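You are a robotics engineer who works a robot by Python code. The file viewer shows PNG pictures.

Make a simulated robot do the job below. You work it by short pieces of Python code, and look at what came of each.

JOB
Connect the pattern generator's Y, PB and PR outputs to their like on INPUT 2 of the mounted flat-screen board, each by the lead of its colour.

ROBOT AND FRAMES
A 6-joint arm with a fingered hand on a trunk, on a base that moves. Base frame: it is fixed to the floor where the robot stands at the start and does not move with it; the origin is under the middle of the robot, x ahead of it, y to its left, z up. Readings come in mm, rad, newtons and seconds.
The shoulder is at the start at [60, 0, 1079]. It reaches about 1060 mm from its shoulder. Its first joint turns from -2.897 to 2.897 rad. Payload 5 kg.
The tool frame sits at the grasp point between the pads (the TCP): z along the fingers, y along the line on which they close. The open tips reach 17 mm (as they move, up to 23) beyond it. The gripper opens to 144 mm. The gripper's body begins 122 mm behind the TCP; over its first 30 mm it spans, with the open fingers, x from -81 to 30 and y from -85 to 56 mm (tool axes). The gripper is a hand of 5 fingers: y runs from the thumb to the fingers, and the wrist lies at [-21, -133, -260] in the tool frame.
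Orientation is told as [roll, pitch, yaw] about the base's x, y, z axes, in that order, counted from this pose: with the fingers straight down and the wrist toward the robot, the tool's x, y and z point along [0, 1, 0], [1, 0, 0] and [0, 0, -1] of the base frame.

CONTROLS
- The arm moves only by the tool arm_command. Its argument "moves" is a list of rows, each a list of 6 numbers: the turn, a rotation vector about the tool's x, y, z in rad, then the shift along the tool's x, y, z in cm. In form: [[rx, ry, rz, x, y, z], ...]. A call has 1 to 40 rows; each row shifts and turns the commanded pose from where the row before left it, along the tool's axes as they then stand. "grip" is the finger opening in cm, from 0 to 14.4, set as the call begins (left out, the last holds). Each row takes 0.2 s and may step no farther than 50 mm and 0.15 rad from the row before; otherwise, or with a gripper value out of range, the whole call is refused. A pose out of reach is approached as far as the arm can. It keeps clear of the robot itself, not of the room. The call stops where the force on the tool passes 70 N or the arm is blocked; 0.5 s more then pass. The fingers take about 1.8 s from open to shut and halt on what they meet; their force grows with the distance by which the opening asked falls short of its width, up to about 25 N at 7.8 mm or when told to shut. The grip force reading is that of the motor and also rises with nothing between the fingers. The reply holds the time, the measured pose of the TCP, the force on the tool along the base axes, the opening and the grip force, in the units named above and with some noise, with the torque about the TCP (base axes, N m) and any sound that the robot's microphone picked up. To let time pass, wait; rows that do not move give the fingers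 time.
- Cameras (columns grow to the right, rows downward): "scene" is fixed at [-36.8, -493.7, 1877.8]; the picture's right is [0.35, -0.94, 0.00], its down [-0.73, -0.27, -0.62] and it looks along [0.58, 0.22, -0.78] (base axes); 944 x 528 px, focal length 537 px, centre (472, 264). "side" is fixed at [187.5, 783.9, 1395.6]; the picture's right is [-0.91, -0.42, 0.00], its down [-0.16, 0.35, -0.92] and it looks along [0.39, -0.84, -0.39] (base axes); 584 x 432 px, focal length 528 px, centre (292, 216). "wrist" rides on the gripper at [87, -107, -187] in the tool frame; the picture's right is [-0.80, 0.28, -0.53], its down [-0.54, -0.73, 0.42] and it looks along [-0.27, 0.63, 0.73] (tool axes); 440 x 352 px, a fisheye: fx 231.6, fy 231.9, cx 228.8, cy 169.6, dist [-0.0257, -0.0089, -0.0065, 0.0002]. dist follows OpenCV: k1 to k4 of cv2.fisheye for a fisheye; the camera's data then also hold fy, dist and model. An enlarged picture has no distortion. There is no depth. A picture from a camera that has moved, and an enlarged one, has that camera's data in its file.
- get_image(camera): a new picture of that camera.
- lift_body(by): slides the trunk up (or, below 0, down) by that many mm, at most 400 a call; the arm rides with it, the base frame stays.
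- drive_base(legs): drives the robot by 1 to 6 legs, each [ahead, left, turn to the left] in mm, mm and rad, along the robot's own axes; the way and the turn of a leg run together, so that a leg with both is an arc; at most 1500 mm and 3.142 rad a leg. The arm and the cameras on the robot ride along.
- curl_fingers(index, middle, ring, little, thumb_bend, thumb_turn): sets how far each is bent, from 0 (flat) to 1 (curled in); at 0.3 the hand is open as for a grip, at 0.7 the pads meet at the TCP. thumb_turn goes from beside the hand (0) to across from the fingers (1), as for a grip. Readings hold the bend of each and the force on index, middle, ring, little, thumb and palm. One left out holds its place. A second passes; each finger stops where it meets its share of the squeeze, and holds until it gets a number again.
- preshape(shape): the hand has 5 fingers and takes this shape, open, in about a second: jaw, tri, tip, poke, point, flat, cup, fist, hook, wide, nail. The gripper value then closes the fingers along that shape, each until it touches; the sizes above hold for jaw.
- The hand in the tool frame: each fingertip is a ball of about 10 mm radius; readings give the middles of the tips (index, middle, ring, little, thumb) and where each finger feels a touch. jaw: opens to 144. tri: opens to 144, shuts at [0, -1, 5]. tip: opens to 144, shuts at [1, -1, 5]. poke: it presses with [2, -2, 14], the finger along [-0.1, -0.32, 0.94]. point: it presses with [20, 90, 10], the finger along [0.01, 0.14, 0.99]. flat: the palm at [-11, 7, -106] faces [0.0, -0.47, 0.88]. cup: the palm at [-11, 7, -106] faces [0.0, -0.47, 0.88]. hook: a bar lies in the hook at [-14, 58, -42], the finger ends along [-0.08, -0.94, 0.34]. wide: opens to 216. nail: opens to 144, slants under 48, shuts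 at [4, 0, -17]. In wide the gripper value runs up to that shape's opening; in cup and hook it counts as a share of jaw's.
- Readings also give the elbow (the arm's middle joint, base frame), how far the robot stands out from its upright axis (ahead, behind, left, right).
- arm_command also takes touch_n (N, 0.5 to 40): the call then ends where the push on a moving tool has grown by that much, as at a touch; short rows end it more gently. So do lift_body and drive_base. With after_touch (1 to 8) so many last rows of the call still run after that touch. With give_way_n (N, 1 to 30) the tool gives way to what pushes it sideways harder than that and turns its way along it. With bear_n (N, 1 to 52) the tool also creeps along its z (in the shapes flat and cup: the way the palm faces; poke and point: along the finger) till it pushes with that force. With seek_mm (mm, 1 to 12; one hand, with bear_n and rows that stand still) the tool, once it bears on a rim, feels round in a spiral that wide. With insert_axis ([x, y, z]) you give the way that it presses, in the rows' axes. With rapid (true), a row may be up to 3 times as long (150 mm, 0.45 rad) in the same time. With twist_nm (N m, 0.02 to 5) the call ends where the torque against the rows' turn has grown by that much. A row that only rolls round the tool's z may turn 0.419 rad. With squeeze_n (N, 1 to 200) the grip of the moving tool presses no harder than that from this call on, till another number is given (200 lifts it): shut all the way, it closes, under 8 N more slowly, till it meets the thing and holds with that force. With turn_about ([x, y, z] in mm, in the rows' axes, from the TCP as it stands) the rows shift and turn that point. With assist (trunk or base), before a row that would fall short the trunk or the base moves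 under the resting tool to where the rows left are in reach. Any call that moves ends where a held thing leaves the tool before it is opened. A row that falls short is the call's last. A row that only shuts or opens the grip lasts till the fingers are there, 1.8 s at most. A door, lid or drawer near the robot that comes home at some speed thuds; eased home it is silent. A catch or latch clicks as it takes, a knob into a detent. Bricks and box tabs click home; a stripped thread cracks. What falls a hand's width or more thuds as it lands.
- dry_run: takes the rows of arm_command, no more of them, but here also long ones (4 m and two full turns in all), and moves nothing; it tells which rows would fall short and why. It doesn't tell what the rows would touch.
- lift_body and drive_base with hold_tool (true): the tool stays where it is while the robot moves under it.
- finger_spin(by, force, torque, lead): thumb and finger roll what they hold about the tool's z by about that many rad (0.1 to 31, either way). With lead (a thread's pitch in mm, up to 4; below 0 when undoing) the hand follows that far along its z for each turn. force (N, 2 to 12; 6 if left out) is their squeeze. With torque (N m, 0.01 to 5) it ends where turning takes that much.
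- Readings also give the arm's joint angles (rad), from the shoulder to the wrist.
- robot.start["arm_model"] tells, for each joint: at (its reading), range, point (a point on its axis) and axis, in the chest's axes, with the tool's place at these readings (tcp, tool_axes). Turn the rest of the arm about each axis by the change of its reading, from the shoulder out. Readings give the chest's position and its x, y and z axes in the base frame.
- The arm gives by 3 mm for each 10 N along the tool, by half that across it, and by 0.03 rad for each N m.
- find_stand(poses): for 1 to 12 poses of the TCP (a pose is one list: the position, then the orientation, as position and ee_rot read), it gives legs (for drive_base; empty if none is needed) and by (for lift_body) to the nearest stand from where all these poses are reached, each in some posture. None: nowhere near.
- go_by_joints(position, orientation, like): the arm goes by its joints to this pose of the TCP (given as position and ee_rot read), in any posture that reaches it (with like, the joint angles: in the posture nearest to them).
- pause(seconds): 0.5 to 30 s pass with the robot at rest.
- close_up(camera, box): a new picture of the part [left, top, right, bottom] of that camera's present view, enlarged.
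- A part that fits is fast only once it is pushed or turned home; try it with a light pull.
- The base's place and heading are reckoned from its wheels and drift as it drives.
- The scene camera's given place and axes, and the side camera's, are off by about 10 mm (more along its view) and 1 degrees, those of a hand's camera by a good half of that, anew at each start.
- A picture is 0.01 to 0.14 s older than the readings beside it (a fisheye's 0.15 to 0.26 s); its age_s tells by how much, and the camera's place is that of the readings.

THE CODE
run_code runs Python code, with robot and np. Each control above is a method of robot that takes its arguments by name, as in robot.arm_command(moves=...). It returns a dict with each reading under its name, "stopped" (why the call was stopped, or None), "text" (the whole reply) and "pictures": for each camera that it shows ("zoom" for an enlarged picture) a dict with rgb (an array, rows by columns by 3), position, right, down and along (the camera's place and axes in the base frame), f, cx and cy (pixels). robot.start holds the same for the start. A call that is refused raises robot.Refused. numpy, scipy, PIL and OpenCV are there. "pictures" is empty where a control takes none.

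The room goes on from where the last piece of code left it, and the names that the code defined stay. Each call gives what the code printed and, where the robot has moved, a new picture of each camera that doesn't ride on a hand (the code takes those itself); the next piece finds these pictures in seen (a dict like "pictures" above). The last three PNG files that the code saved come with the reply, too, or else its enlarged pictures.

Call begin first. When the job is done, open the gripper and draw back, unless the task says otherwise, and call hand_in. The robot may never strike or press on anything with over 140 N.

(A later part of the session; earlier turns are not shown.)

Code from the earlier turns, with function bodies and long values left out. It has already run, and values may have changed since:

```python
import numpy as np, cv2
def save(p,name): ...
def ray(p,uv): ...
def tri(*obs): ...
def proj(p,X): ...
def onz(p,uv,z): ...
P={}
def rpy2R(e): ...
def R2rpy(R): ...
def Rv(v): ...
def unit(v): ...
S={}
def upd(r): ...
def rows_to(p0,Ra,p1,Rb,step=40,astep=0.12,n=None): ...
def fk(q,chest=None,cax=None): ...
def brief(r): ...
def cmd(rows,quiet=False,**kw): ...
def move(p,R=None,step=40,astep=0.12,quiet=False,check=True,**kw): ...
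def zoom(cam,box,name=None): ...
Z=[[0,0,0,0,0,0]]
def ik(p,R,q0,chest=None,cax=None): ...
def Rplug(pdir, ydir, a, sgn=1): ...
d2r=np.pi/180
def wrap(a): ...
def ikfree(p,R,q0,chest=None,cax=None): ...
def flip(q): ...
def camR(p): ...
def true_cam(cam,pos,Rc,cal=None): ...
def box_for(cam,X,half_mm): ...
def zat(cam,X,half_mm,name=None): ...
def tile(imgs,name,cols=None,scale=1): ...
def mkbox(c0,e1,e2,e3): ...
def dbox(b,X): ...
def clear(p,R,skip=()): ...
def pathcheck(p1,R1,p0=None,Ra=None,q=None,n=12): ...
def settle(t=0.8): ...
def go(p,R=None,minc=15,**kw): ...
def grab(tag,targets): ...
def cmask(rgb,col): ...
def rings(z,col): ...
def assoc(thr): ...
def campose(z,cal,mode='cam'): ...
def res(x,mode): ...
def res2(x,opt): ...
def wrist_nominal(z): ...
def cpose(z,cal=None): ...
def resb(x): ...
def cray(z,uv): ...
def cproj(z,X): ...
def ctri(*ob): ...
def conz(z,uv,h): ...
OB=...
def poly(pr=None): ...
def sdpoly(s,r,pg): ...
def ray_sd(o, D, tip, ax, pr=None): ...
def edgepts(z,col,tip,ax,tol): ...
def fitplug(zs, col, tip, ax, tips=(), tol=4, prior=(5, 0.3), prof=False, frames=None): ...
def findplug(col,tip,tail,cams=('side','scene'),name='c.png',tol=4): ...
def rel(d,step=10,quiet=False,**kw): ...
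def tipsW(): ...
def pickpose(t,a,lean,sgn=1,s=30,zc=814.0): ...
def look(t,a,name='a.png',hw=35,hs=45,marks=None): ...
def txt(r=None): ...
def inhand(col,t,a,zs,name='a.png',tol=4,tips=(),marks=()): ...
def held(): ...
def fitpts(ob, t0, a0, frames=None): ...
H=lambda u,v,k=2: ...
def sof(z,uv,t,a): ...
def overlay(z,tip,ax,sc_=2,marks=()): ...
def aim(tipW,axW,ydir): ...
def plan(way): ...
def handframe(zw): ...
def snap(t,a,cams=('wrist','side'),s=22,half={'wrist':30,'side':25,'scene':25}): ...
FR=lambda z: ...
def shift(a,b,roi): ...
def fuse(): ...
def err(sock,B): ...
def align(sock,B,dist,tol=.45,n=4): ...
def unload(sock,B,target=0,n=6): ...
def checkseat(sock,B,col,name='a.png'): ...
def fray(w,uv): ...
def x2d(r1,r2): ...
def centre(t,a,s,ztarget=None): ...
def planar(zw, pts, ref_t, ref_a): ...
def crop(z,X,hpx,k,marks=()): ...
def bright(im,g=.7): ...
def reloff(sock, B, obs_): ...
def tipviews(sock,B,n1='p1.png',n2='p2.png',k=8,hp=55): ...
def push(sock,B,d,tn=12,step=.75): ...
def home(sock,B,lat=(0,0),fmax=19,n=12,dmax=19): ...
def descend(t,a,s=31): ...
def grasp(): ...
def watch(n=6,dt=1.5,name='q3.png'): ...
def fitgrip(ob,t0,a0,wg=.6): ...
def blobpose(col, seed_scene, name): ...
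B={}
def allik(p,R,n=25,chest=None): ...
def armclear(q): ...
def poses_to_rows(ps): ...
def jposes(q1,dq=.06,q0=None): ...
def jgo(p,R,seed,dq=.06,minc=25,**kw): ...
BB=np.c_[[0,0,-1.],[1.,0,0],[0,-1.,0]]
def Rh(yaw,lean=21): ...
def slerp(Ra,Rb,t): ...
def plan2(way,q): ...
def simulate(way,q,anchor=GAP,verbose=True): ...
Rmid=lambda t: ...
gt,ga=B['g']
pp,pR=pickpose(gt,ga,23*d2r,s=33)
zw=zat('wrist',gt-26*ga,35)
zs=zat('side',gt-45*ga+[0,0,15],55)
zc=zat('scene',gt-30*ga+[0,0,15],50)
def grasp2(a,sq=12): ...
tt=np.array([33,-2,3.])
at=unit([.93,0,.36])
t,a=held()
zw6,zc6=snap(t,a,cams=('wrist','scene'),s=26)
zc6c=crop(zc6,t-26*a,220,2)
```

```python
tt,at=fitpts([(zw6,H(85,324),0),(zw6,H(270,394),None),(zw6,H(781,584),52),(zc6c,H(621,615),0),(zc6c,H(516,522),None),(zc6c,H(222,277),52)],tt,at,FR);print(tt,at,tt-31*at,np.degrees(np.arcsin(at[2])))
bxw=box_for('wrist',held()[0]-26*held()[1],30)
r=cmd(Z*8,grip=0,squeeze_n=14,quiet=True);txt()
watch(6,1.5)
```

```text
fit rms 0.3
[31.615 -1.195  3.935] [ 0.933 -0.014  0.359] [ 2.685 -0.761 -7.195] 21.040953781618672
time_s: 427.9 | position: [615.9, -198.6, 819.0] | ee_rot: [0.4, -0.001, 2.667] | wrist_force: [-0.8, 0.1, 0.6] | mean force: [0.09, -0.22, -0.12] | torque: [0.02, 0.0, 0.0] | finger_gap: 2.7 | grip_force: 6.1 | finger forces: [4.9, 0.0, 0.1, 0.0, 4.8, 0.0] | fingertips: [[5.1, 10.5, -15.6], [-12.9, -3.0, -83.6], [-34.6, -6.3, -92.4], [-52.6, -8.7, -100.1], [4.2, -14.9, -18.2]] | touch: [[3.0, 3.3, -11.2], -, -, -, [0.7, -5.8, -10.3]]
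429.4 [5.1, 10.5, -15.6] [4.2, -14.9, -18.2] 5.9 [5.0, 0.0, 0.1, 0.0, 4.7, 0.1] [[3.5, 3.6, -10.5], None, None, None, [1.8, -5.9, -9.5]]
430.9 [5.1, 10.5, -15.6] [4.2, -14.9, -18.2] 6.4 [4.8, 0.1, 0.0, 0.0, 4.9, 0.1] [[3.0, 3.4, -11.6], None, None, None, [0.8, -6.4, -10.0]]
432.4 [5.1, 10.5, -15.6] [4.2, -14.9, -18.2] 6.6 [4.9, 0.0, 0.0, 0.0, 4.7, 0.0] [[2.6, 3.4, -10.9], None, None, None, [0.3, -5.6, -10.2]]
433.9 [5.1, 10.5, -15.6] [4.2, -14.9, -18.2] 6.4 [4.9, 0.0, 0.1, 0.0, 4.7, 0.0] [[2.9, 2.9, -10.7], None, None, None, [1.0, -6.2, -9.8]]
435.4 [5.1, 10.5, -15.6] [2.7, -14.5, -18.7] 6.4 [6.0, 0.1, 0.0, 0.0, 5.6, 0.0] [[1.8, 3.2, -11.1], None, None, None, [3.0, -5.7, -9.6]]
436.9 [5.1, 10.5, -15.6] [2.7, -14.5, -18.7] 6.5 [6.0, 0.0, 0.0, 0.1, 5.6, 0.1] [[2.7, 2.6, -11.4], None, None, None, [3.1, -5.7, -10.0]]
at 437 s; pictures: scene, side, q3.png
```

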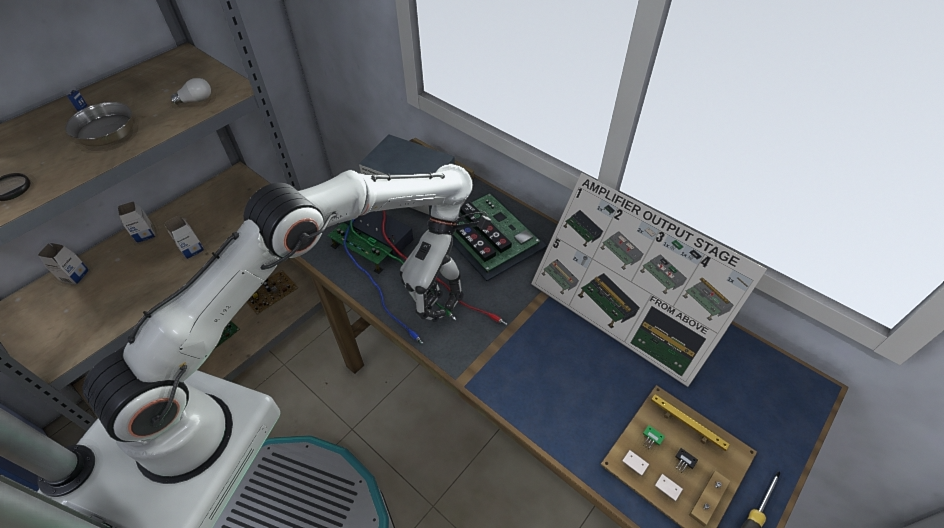

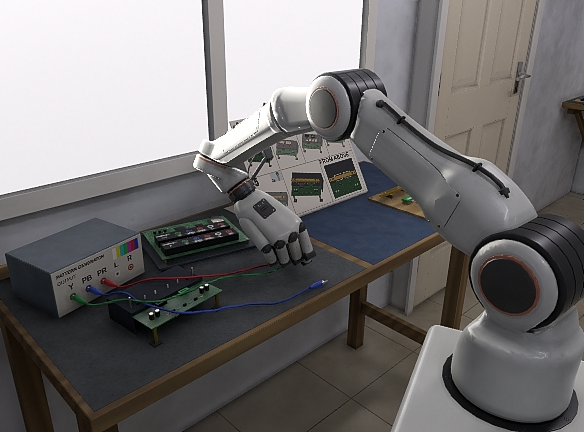

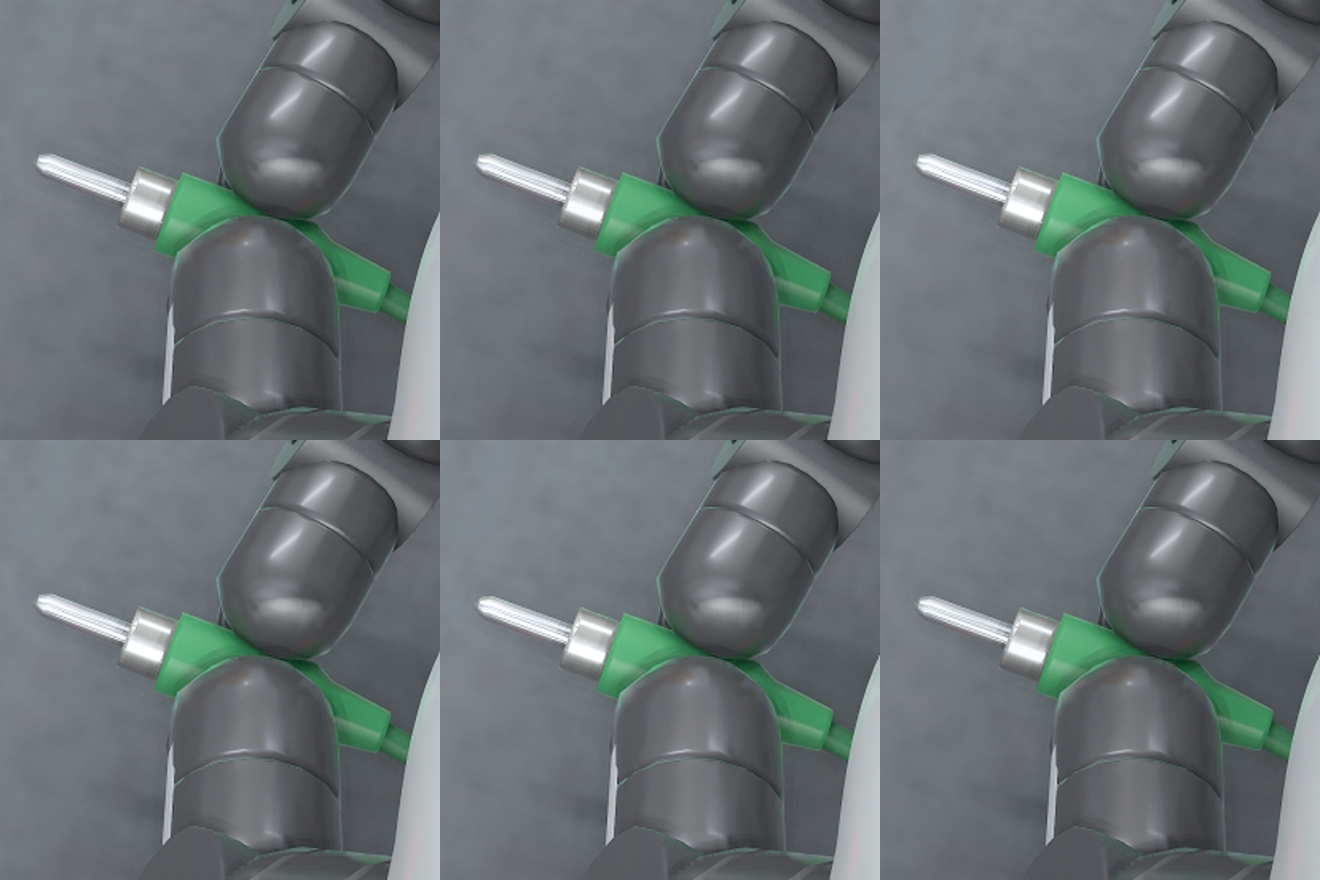

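```python
def firm(target=14,n=10):
    for i in range(n):
        r=cmd(Z*2,grip=0,squeeze_n=200,quiet=True);print(r['time_s'],r['grip_force'],r['finger forces'][0],r['finger forces'][4],r['finger_gap'],r['stopped'])
        if r['grip_force']>=target-1 or r['stopped']: break
    r=cmd(Z*3,grip=0,squeeze_n=target,quiet=True)
firm(14);watch(3,1.5)
```

```text
437.5 11.1 9.6 9.2 0.6 None
437.9 11.7 9.7 9.3 0.5 None
438.4 11.4 9.6 9.2 0.5 None
438.9 11.2 9.7 9.2 0.5 None
439.4 10.8 9.6 9.2 0.5 None
439.9 10.8 9.6 9.2 0.5 None
440.4 11.2 9.7 9.3 0.5 None
440.9 10.7 9.6 9.2 0.5 None
441.4 11.4 9.6 9.1 0.5 None
441.9 11.2 9.6 9.2 0.5 None
444.1 [5.7, 10.5, -15.0] [2.7, -14.5, -18.7] 6.4 [6.6, 0.1, 0.0, 0.0, 5.9, 0.1] [[3.9, 3.2, -11.4], None, None, None, [3.8, -6.3, -9.1]]
445.6 [5.7, 10.5, -15.0] [2.7, -14.5, -18.7] 6.3 [6.6, 0.1, 0.0, 0.0, 5.9, 0.0] [[4.4, 3.2, -10.9], None, None, None, [4.3, -6.8, -9.4]]
447.1 [5.7, 10.5, -15.0] [2.7, -14.5, -18.7] 6.3 [6.6, 0.0, 0.1, 0.1, 5.9, 0.0] [[3.9, 3.4, -10.9], None, None, None, [4.3, -7.2, -9.3]]
at 447 s; pictures: scene, side, q3.png
```

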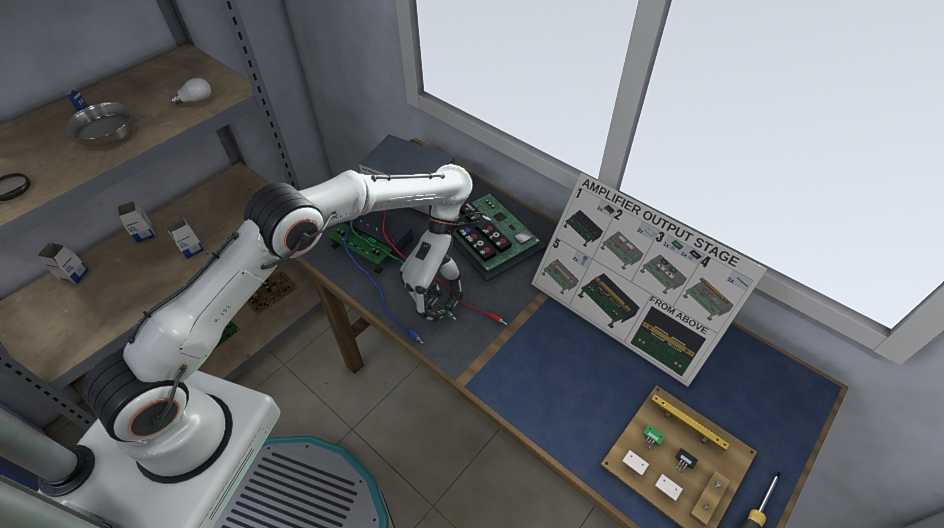

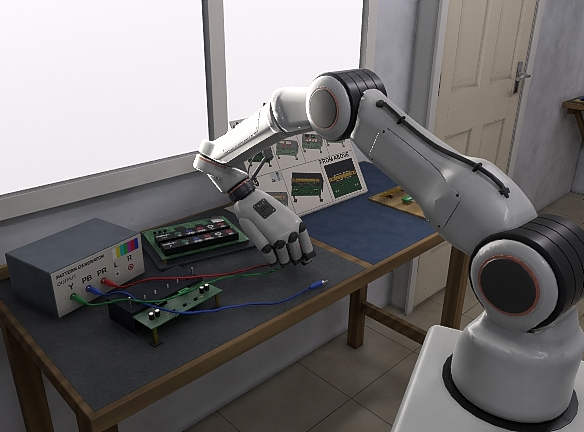

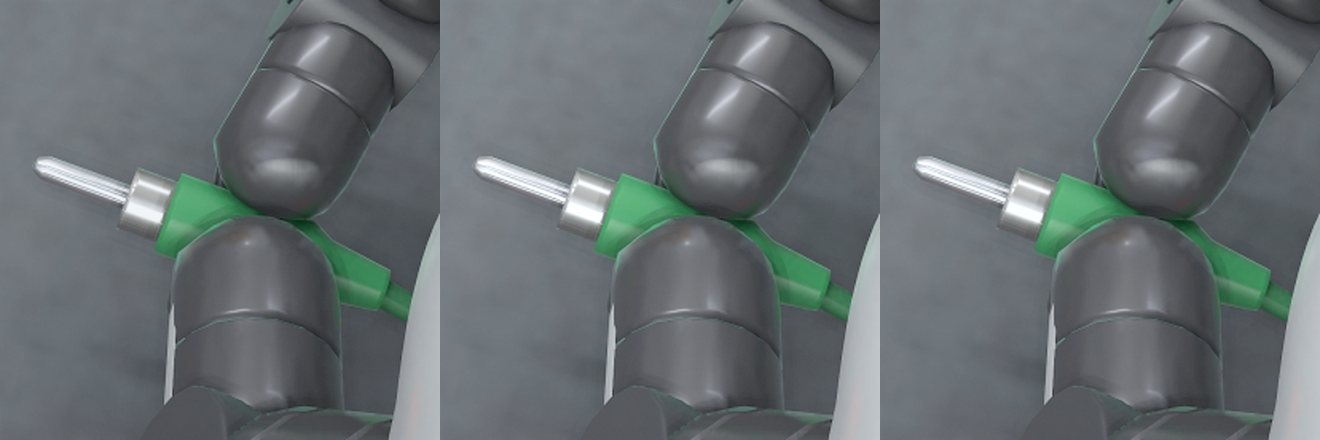

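```python
r=cmd(Z*2,grip=0,squeeze_n=17,quiet=True)
pI,RI=aim(P['2Y']+[0,0,45],[0,0,-1],[0,1,0]);R_a=S['R'].copy();Rmid=lambda t:slerp(R_a,RI,t)
wayG=[([630,-175,855],R_a),([660,-150,920],Rmid(.33)),([700,-120,980],Rmid(.66)),([750,-100,1020],Rmid(.9)),([860,-135,1010],RI),(pI,RI)]
simulate([(S['p'],S['R'])]+wayG,S['q'])
for p,R in wayG[:3]:
    r=go(p,R,step=8,astep=.04,minc=10,touch_n=3.5)
    if r['stopped']: break
fuse();txt();t,a=held()
zw=zat('wrist',t-26*a,35);zs=zat('side',[760,0,900],150);tile([overlay(zw,t,a,1.6),bright(overlay(zs,None,None,1.63))],'q4.png')
```

```text
[ 630. -175.  855.] ((22.8, 'table', 'itip'), array([ 0.39,  0.97,  0.  ,  1.08, -1.06,  2.23,  2.6 ]), 'min|q6|', 2.12, 'inlim', True, np.float64(0.0)) plug dir [-0.44 -0.9   0.03] span 315
[ 660. -150.  920.] ((58.8, 'table', 'itip'), array([ 0.57,  0.69,  0.  ,  1.28, -0.43,  1.93,  2.67]), 'min|q6|', 1.93, 'inlim', True, np.float64(0.0)) plug dir [-0.57 -0.68 -0.45] span 297
[ 700. -120.  980.] ((119.2, 'table', 'itip'), array([0.74, 0.48, 0.  , 1.57, 0.23, 1.67, 2.58]), 'min|q6|', 1.67, 'inlim', True, np.float64(0.0)) plug dir [-0.41 -0.35 -0.84] span 293
[ 750. -100. 1020.] ((161.6, 'amp', 'idip'), array([0.78, 0.43, 0.  , 1.76, 0.75, 1.56, 2.38]), 'min|q6|', 1.56, 'inlim', True, np.float64(0.0)) plug dir [-0.14 -0.09 -0.99] span 295
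[ 860. -135. 1010.] ((147.0, 'gen', 'itip'), array([0.72, 0.7 , 0.  , 1.48, 0.98, 1.52, 2.37]), 'min|q6|', 1.52, 'inlim', True, np.float64(0.0)) plug dir [-0. -0. -1.] span 320
[ 931. -169.  917.] ((53.7, 'board', 'cam'), array([0.69, 1.06, 0.  , 1.08, 1.  , 1.5 , 2.42]), 'min|q6|', 1.5, 'inlim', True, np.float64(0.0)) plug dir [-0. -0. -1.] span 331
t 450.7 stop None p [ 628.9 -174.9  853.3] rpy [ 0.401 -0.001  2.666] F [-1.2 -1.4  0.1] T [-0.01  0.    0.  ] gap 1.8 gf 8.3 ff [7.3, 0.1, 0.1, 0.1, 6.5, 0.0]
t 455.2 stop None p [ 661.1 -148.8  921. ] rpy [-0.113  0.206  2.326] F [ 0.  -1.  -0.1] T [-0.01  0.01 -0.04] gap 1.8 gf 7.2 ff [7.5, 0.0, 0.0, 0.0, 7.0, 0.0]
t 459.6 stop None p [ 699.5 -121.4  980.1] rpy [-0.677  0.205  1.921] F [-0.5  0.1 -0.9] T [-0.03  0.   -0.03] gap 1.8 gf 7.7 ff [7.5, 0.0, 0.0, 0.0, 7.1, 0.0]
time_s: 459.6 | position: [699.5, -121.4, 980.1] | ee_rot: [-0.677, 0.205, 1.921] | wrist_force: [-0.5, 0.1, -0.9] | mean force: [0.14, 0.09, -0.49] | torque: [-0.03, 0.0, -0.03] | finger_gap: 1.8 | grip_force: 7.7 | finger forces: [7.5, 0.0, 0.0, 0.0, 7.1, 0.0] | fingertips: [[4.9, 10.2, -15.4], [-12.9, -3.0, -83.6], [-34.6, -6.3, -92.4], [-52.6, -8.7, -100.1], [4.0, -13.7, -18.5]] | touch: [[4.1, 3.2, -11.4], -, -, -, [2.5, -5.9, -9.1]]
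at 460 s; pictures: scene, side, q4.png
```

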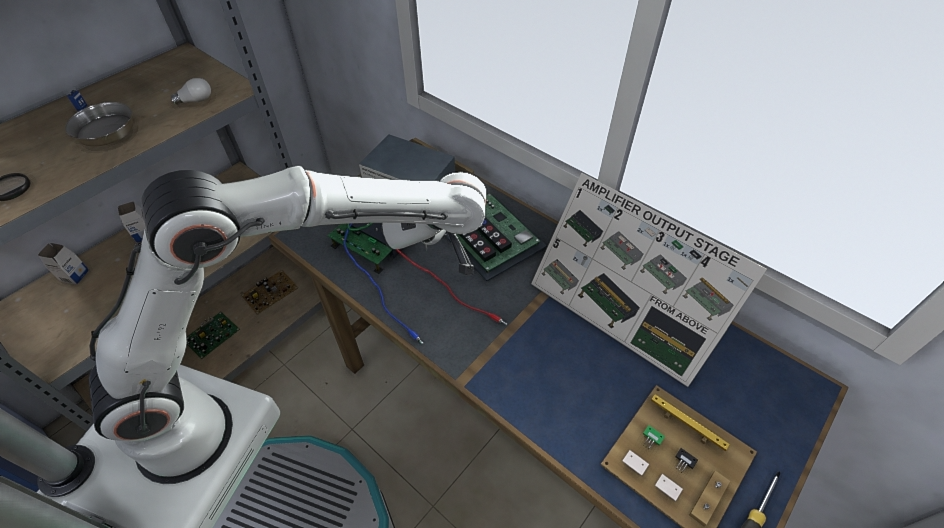

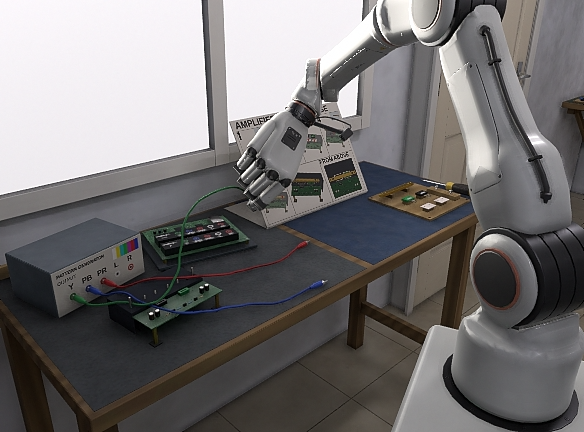

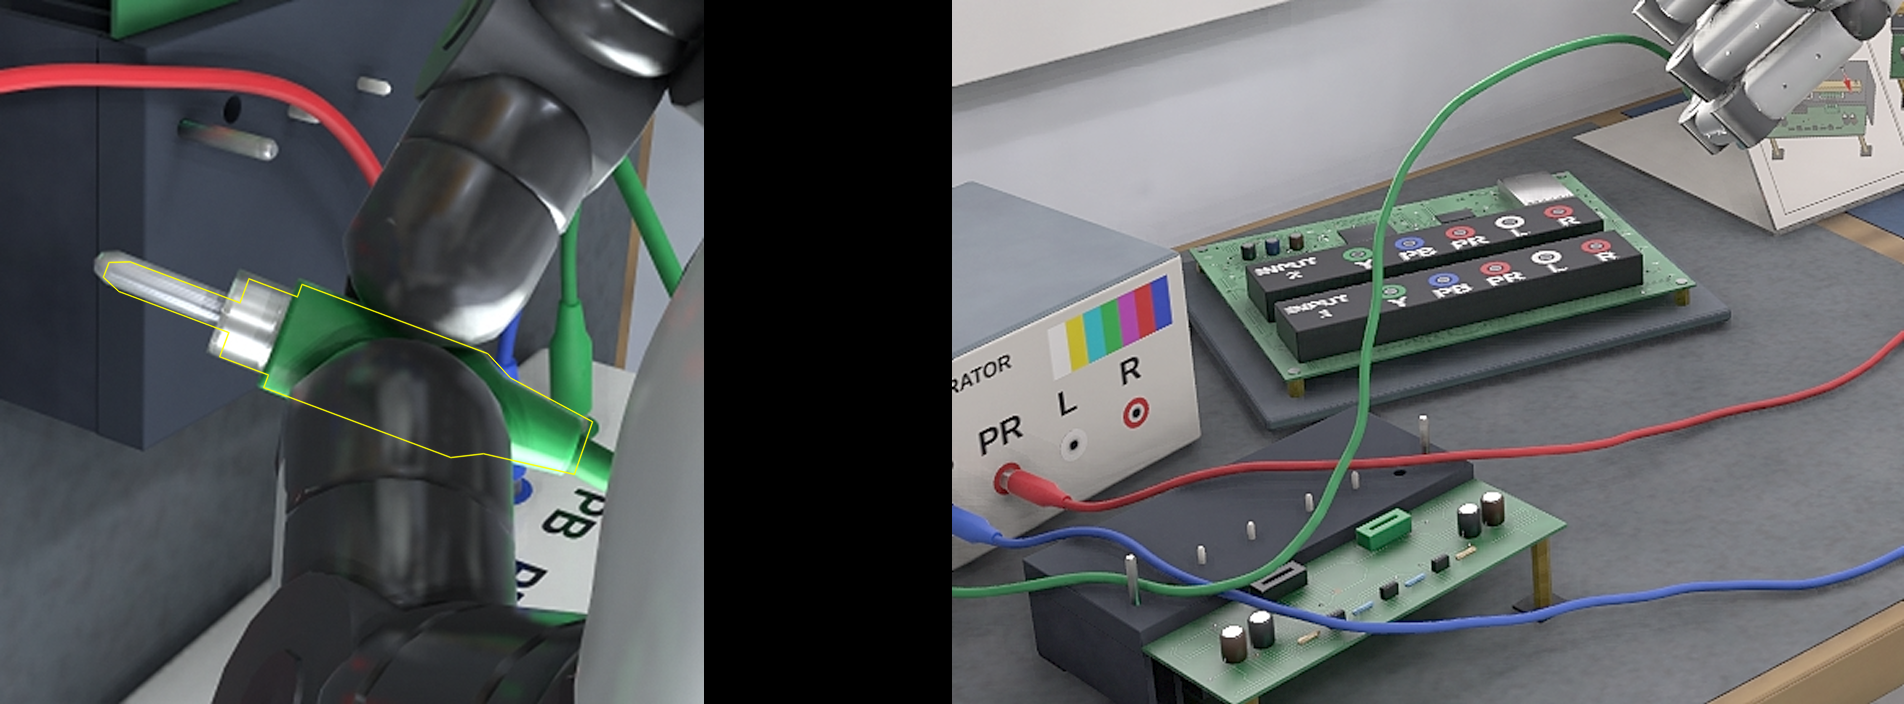

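```python
print(S['p'], S['q'])
im=robot.get_image(camera='scene')
im2=robot.get_image(camera='side')
from PIL import Image
Image.fromarray(im['pictures']['scene']['rgb']).save('c2_scene.png')
Image.fromarray(im2['pictures']['side']['rgb']).save('c2_side.png')
print(im['text'])
```

```text
[ 699.555 -121.52   979.474] [0.733 0.489 0.    1.559 0.232 1.663 2.581]
taken
at 460 s; pictures: c2_scene.png, c2_side.png
```

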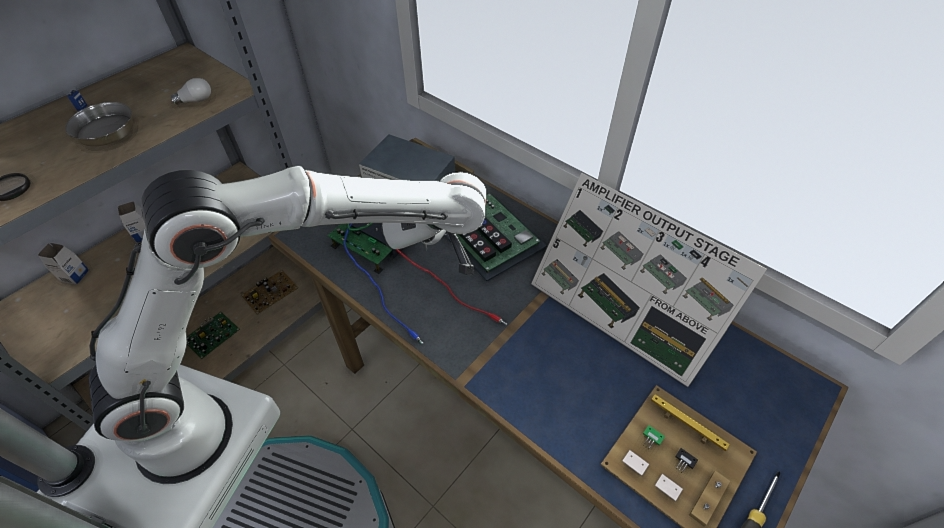

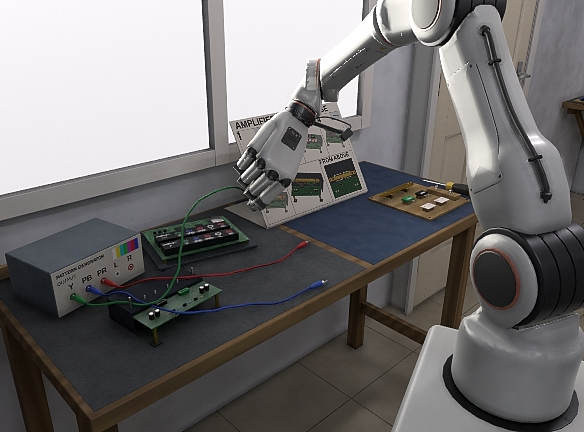

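```python
for w in wayG[3:]: print(np.round(w[0],1), np.round(w[1]@at,2))
go(*wayG[3],step=8,astep=.04,minc=10,touch_n=3.5)
z1=zoom('side',[40,150,320,360],'c3_side.png')
z2=zoom('scene',[330,140,570,300],'c3_scene.png')
print(S['r']['text'])
```

```text
[ 750 -100 1020] [-0.14 -0.09 -0.99]
[ 860 -135 1010] [-0. -0. -1.]
[ 931.3 -169.4  916.6] [-0. -0. -1.]
t 463.7 stop None p [ 751.1  -99.4 1021. ] rpy [-1.059  0.063  1.66 ] F [-0.2  0.5 -0.8] T [ 0.03 -0.01  0.01] gap 2.0 gf 7.6 ff [7.4, 0.0, 0.1, 0.0, 7.1, 0.0]
time_s: 463.7
position: [751.1, -99.4, 1021.0]
ee_rot: [-1.059, 0.063, 1.66]
wrist_force: [-0.2, 0.5, -0.8]
mean force: [0.1, -0.13, -0.37]
torque: [0.03, -0.01, 0.01]
finger_gap: 2.0
grip_force: 7.6
shape: nail
bend: [0.75, 1.0, 1.0, 1.0, 0.54, 1.0]
finger forces: [7.4, 0.0, 0.1, 0.0, 7.1, 0.0]
fingertips: [[4.9, 10.2, -15.4], [-12.9, -3.0, -83.6], [-34.6, -6.3, -92.4], [-52.6, -8.7, -100.1], [4.0, -13.7, -18.5]]
touch: [[3.6, 3.0, -12.5], -, -, -, [0.9, -5.3, -9.1]]
joint angles: [0.777, 0.442, 0.0, 1.751, 0.75, 1.56, 2.384]
elbow: [290.4, 6.1, 1381.7]
trunk travel left (down, up): [-488.0, 102.0]
robot x, y, heading: [98.4, 140.3, -0.003]
stands out: [656.0, 319.0, 319.0, 444.0]
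chest position: [99.6, 139.2, 1077.4]
chest axes: [[1.0, -0.0023, -0.0009], [0.0023, 1.0, 0.0006], [0.0009, -0.0006, 1.0]]
at 464 s; pictures: scene, side, c3_side.png, c3_scene.png
```

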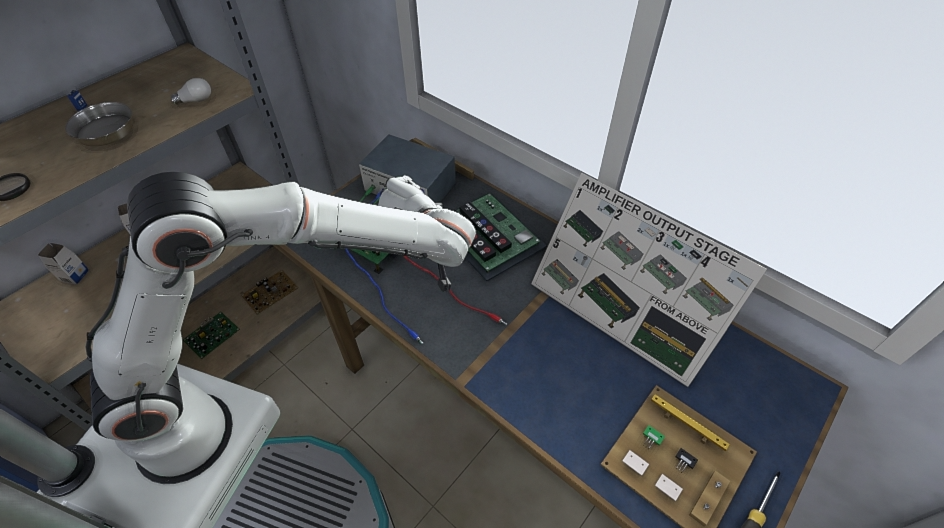

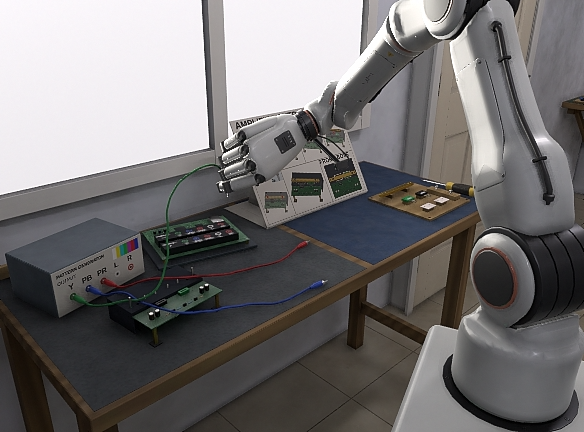

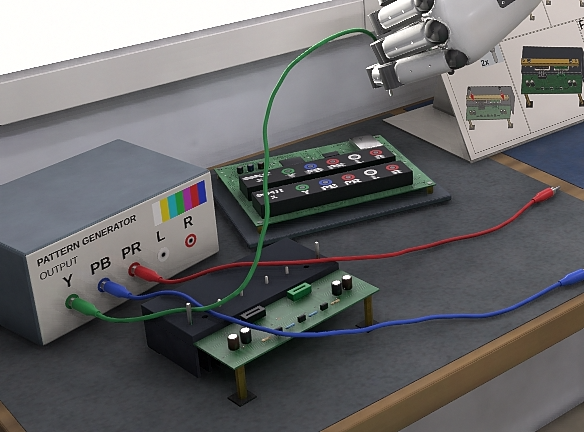

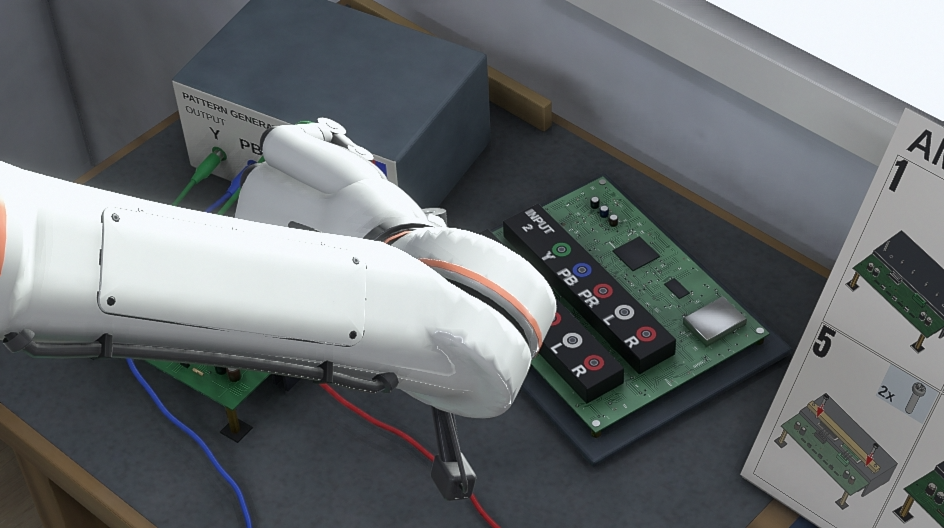

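```python
go(*wayG[4],step=8,astep=.04,minc=10,touch_n=3.5)
z1=zoom('side',[40,150,320,360],'c4_side.png')
z2=zoom('scene',[330,140,570,300],'c4_scene.png')
t,a=held()
zw=zat('wrist',t-22*a,30);tile([bright(overlay(zw,t,a,2,marks=tipsW()))],'c4_w.png')
```

```text
t 469.7 stop None p [ 858.8 -134.1 1009.6] rpy [-1.205 -0.01   1.573] F [0.2 0.1 0.2] T [-0.01  0.01  0.01] gap 1.8 gf 7.6 ff [7.1, 0.1, 0.0, 0.0, 6.7, 0.1]
at 470 s; pictures: scene, side, c4_side.png, c4_scene.png, c4_w.png
```

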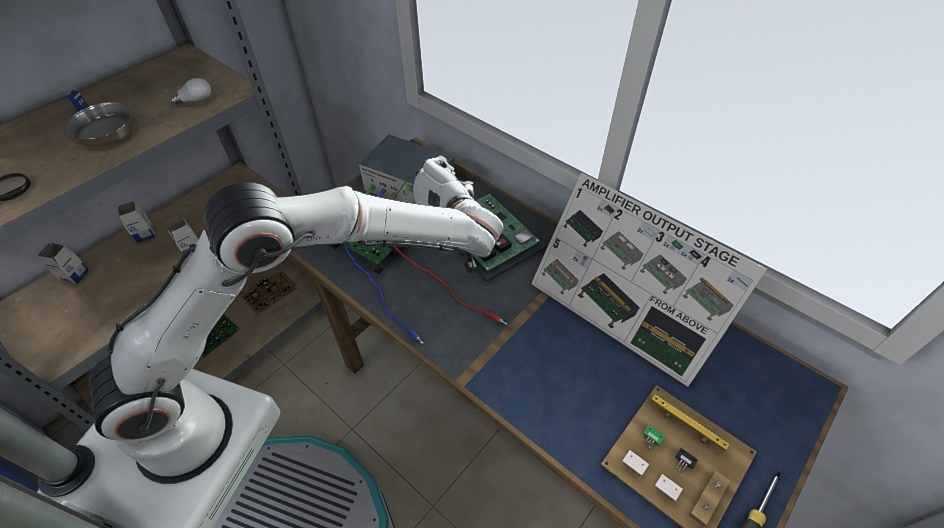

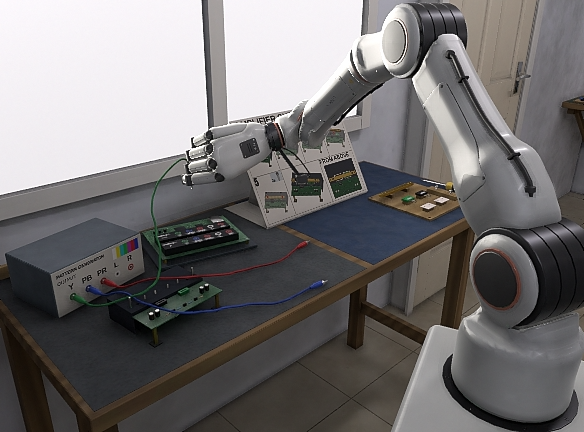

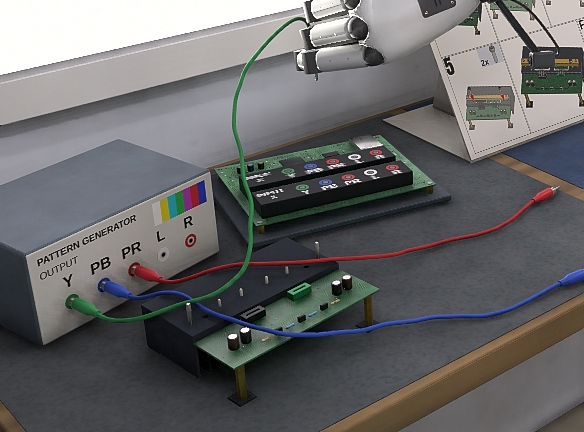

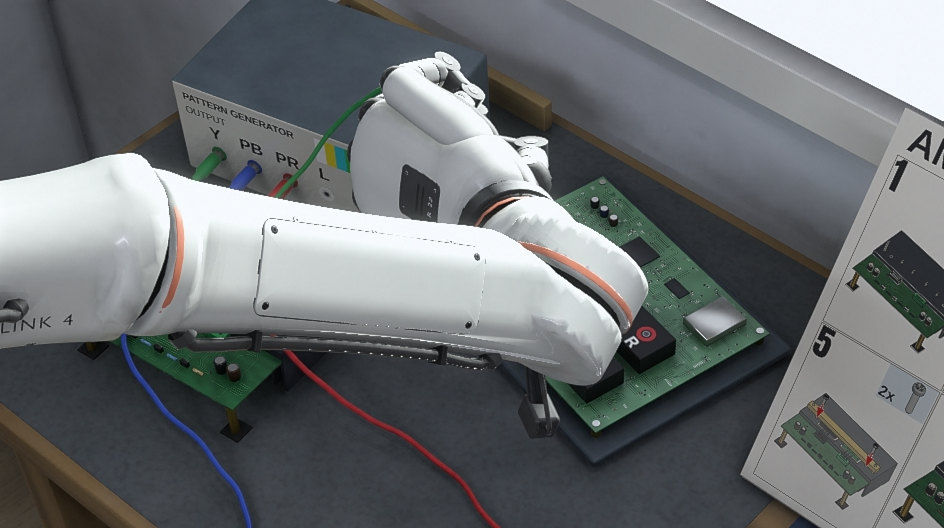

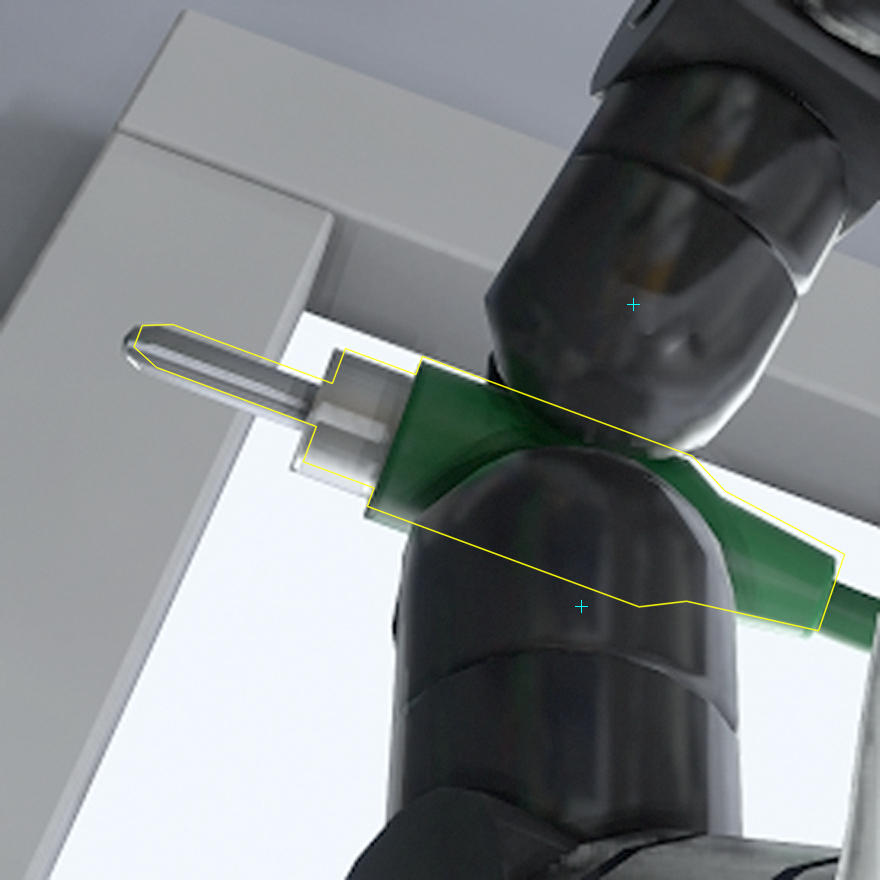

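```python
print(clear(pI,RI))
go(pI+[-10,5,50],RI,step=8,astep=.04,minc=10,touch_n=3.5)
go(pI,RI,step=5,astep=.04,minc=10,touch_n=3.5)
z1=zoom('side',[40,150,320,360],'c5_side.png')
err('2Y',BB)
t,a=held()
zw,zs=look(t,a,'c5_look.png',hw=55,hs=55,marks=[P['2Y'],P['2PB'],P['2PR']])
w=robot.get_image(camera='wrist')['pictures']['wrist']['rgb'];Image.fromarray(w).resize((880,704)).save('c5_w.png')
```

```text
[(53.7, 'board', 'cam'), (65.4, 'blocks', 'itip'), (76.1, 'table', 'cam'), (87.2, 'gen', 'ipip'), (107.0, 'poster', 'cam'), (120.0, 'sink', 'imcp'), (141.7, 'pins', 'imcp'), (152.5, 'wall', 'ttip'), (157.6, 'amp', 'imcp'), (664.0, 'shelf', 'ipip')]
t 474.3 stop None p [ 921.5 -165.4  966.5] rpy [-1.204 -0.009  1.573] F [-0.1  0.5  0.5] T [-0.04 -0.01  0.01] gap 1.8 gf 7.8 ff [7.1, 0.0, 0.0, 0.0, 6.6, 0.1]
t 477.9 stop None p [ 932.6 -168.5  915.1] rpy [-1.198 -0.02   1.565] F [0.4 0.  0.2] T [0.04 0.   0.  ] gap 1.8 gf 8.3 ff [7.1, 0.0, 0.1, 0.1, 6.8, 0.1]
tip rel [-43.51   1.15  -1.17] axis [ 1.    -0.005 -0.006]
at 478 s; pictures: scene, side, c5_side.png, c5_look.png, c5_w.png
```

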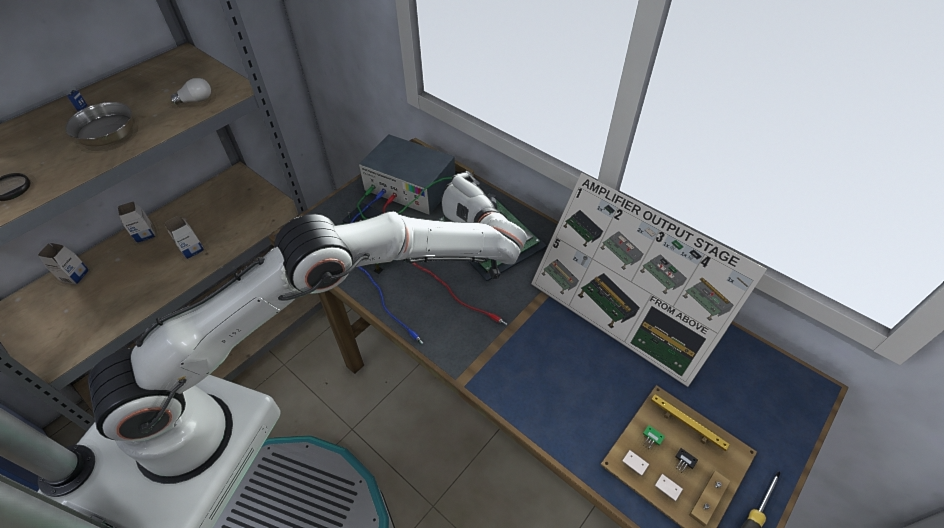

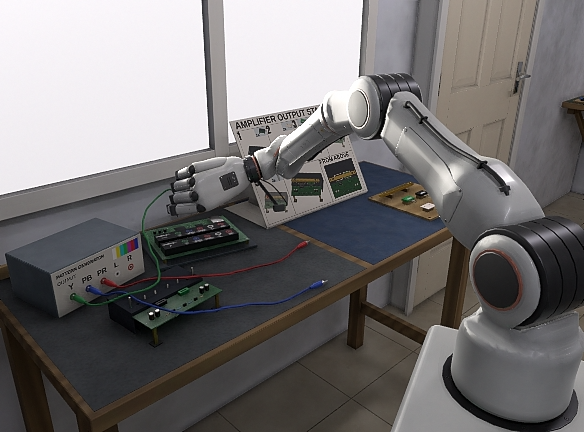

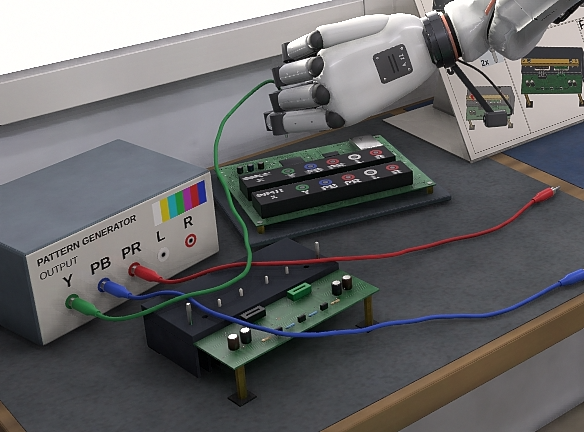

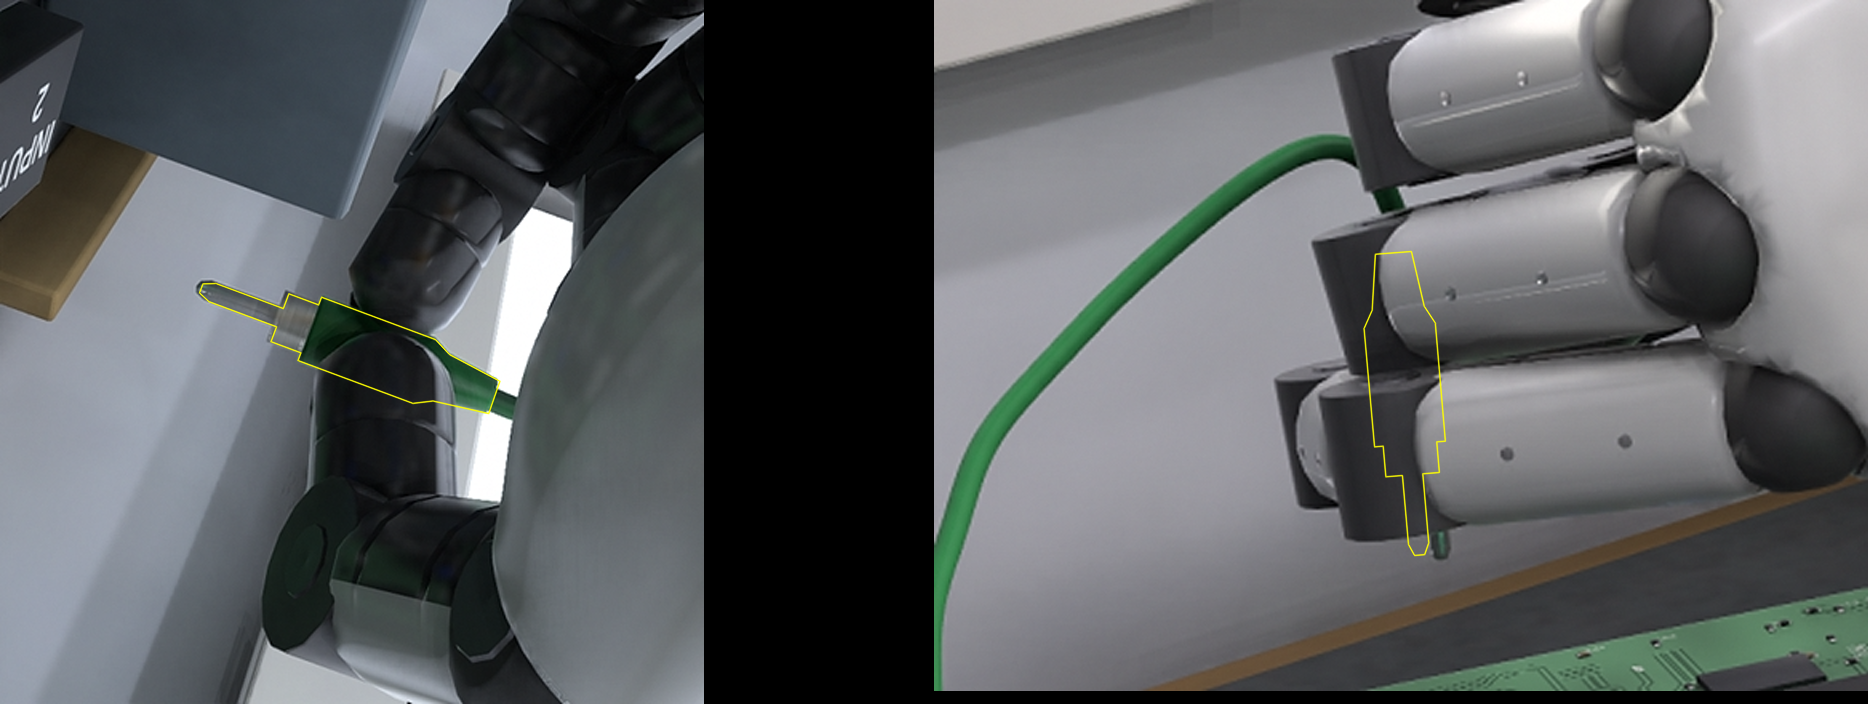

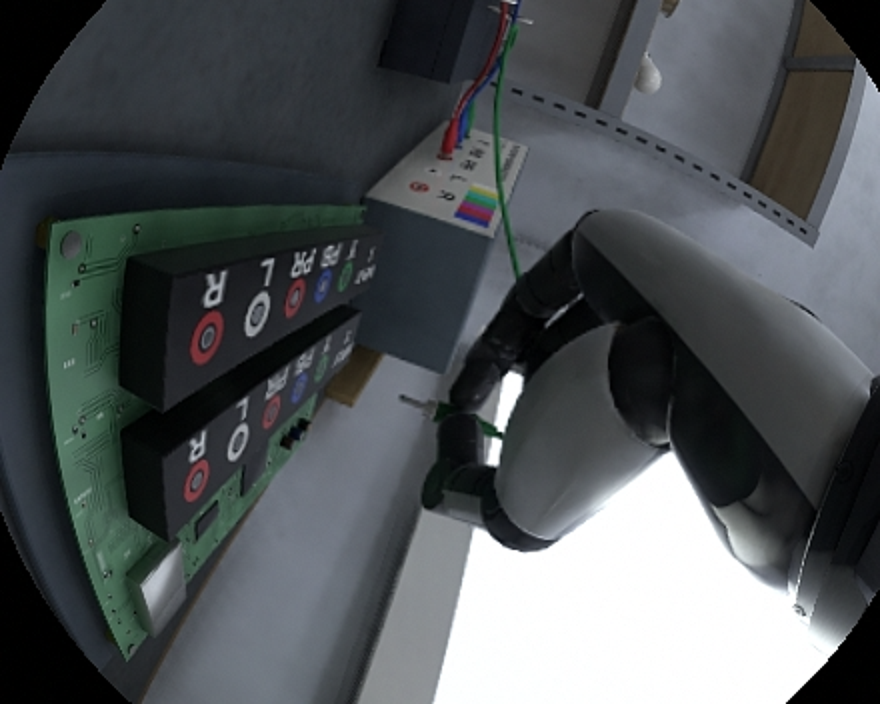

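```python
pF,RF=aim(P['2Y']+[0,0,-14],[0,0,-1],[0,1,0]);print(clear(pF,RF))
print(OB)
t,a=held()
zwA=zat('wrist',P['2Y']+[0,0,20],35);zwA['fr']=handframe(zwA)
zsA=zat('side',P['2Y']+[0,0,20],35);zsA['fr']=zwA['fr']
tile([bright(overlay(zwA,None,None,2,marks=[P['2Y'],P['2PB'],t])),bright(overlay(zsA,None,None,2,marks=[P['2Y'],P['2PB'],P['2PR'],t]))],'c6.png')
print('wrist',cproj(zwA,P['2Y'])*2+.5,cproj(zwA,t)*2+.5,'side',cproj(zsA,P['2Y'])*2+.5,cproj(zsA,t)*2+.5)
```

```text
[(6.4, 'blocks', 'itip'), (10.8, 'board', 'cam'), (17.1, 'table', 'cam'), (81.9, 'poster', 'cam'), (82.7, 'gen', 'ipip'), (87.8, 'sink', 'imcp'), (124.7, 'pins', 'imcp'), (136.3, 'amp', 'imcp'), (152.5, 'wall', 'ttip'), (664.0, 'shelf', 'ipip')]
{'table': (array([ 739., -402.,  780.]), array([[-0.349, -0.937,  0.   ],
       [ 0.938, -0.347,  0.   ],
       [ 0.   ,  0.   ,  1.   ]]), array([688.204, 287.924,  20.   ])), 'gen': (array([1008.45,   62.35,  850.15]), array([[-0.15 , -0.989,  0.   ],
       [ 0.989, -0.15 ,  0.   ],
       [ 0.   ,  0.   ,  1.   ]]), array([107.98 ,  73.839,  50.15 ])), 'sink': (array([805.6 ,  65.55, 823.  ]), array([[-0.261, -0.965,  0.   ],
       [-0.965,  0.262,  0.   ],
       [ 0.   ,  0.   ,  1.   ]]), array([85.206, 40.147, 23.   ])), 'pins': (array([784.7 ,  73.95, 834.5 ]), array([[-0.261, -0.965,  0.   ],
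       [-0.966,  0.258,  0.   ],
       [ 0.   ,  0.   ,  1.   ]]), array([75.879,  4.657, 34.5  ])), 'amp': (array([738.25,  83.45, 826.5 ]), array([[-0.261, -0.965,  0.   ],
       [-0.965,  0.261,  0.   ],
       [ 0.   ,  0.   ,  1.   ]]), array([85.206, 29.522, 26.5  ])), 'blocks': (array([ 878.132, -185.612,  820.5  ]), array([[-0.582, -0.813,  0.   ],
       [-0.813,  0.582,  0.   ],
       [ 0.   ,  0.   ,  1.   ]]), array([90.986, 41.994, 20.5  ])), 'board': (array([ 903.3, -211.2,  815. ]), array([[-0.582, -0.813,  0.   ],
       [ 0.814, -0.581,  0.   ],
       [ 0.   ,  0.   ,  1.   ]]), array([123.629,  98.927,  15.   ])), 'poster': (array([ 773. , -585.5,  929.5]), array([[-0.38 , -0.925,  0.   ],
       [ 0.462, -0.188,  0.867],
       [ 0.811, -0.324, -0.487]]), array([210.772, 151.672,   6.164])), 'wall': (array([1077. , -367.5, 1250. ]), array([[-0.346, -0.938,  0.   ],
       [ 0.937, -0.349,  0.   ],
       [ 0.   ,  0.   ,  1.   ]]), array([1012.423,   50.152, 1250.   ])), 'shelf': (array([ 695.,  898., 1000.]), array([[-0.93 ,  0.368,  0.   ],
       [ 0.367,  0.93 ,  0.   ],
       [ 0.   ,  0.   ,  1.   ]]), array([ 483.926,  204.267, 1000.   ]))}
wrist [225.351 364.723] [715.698 536.531] side [598.968 595.174] [553.822 242.732]
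at 478 s; pictures: none, as the robot has not moved
```

```python
import os,itertools
_cnt=itertools.count(1000)
def nm(s='v'): return f'{s}_{next(_cnt)}.png'
tile([bright(overlay(zwA,None,None,2,marks=[P['2Y'],P['2PB'],t])),bright(overlay(zsA,None,None,2,marks=[P['2Y'],P['2PB'],P['2PR'],t]))],nm())
print(os.getcwd())
```

```text
/workdir/runs/start0
at 478 s; pictures: none, as the robot has not moved
```

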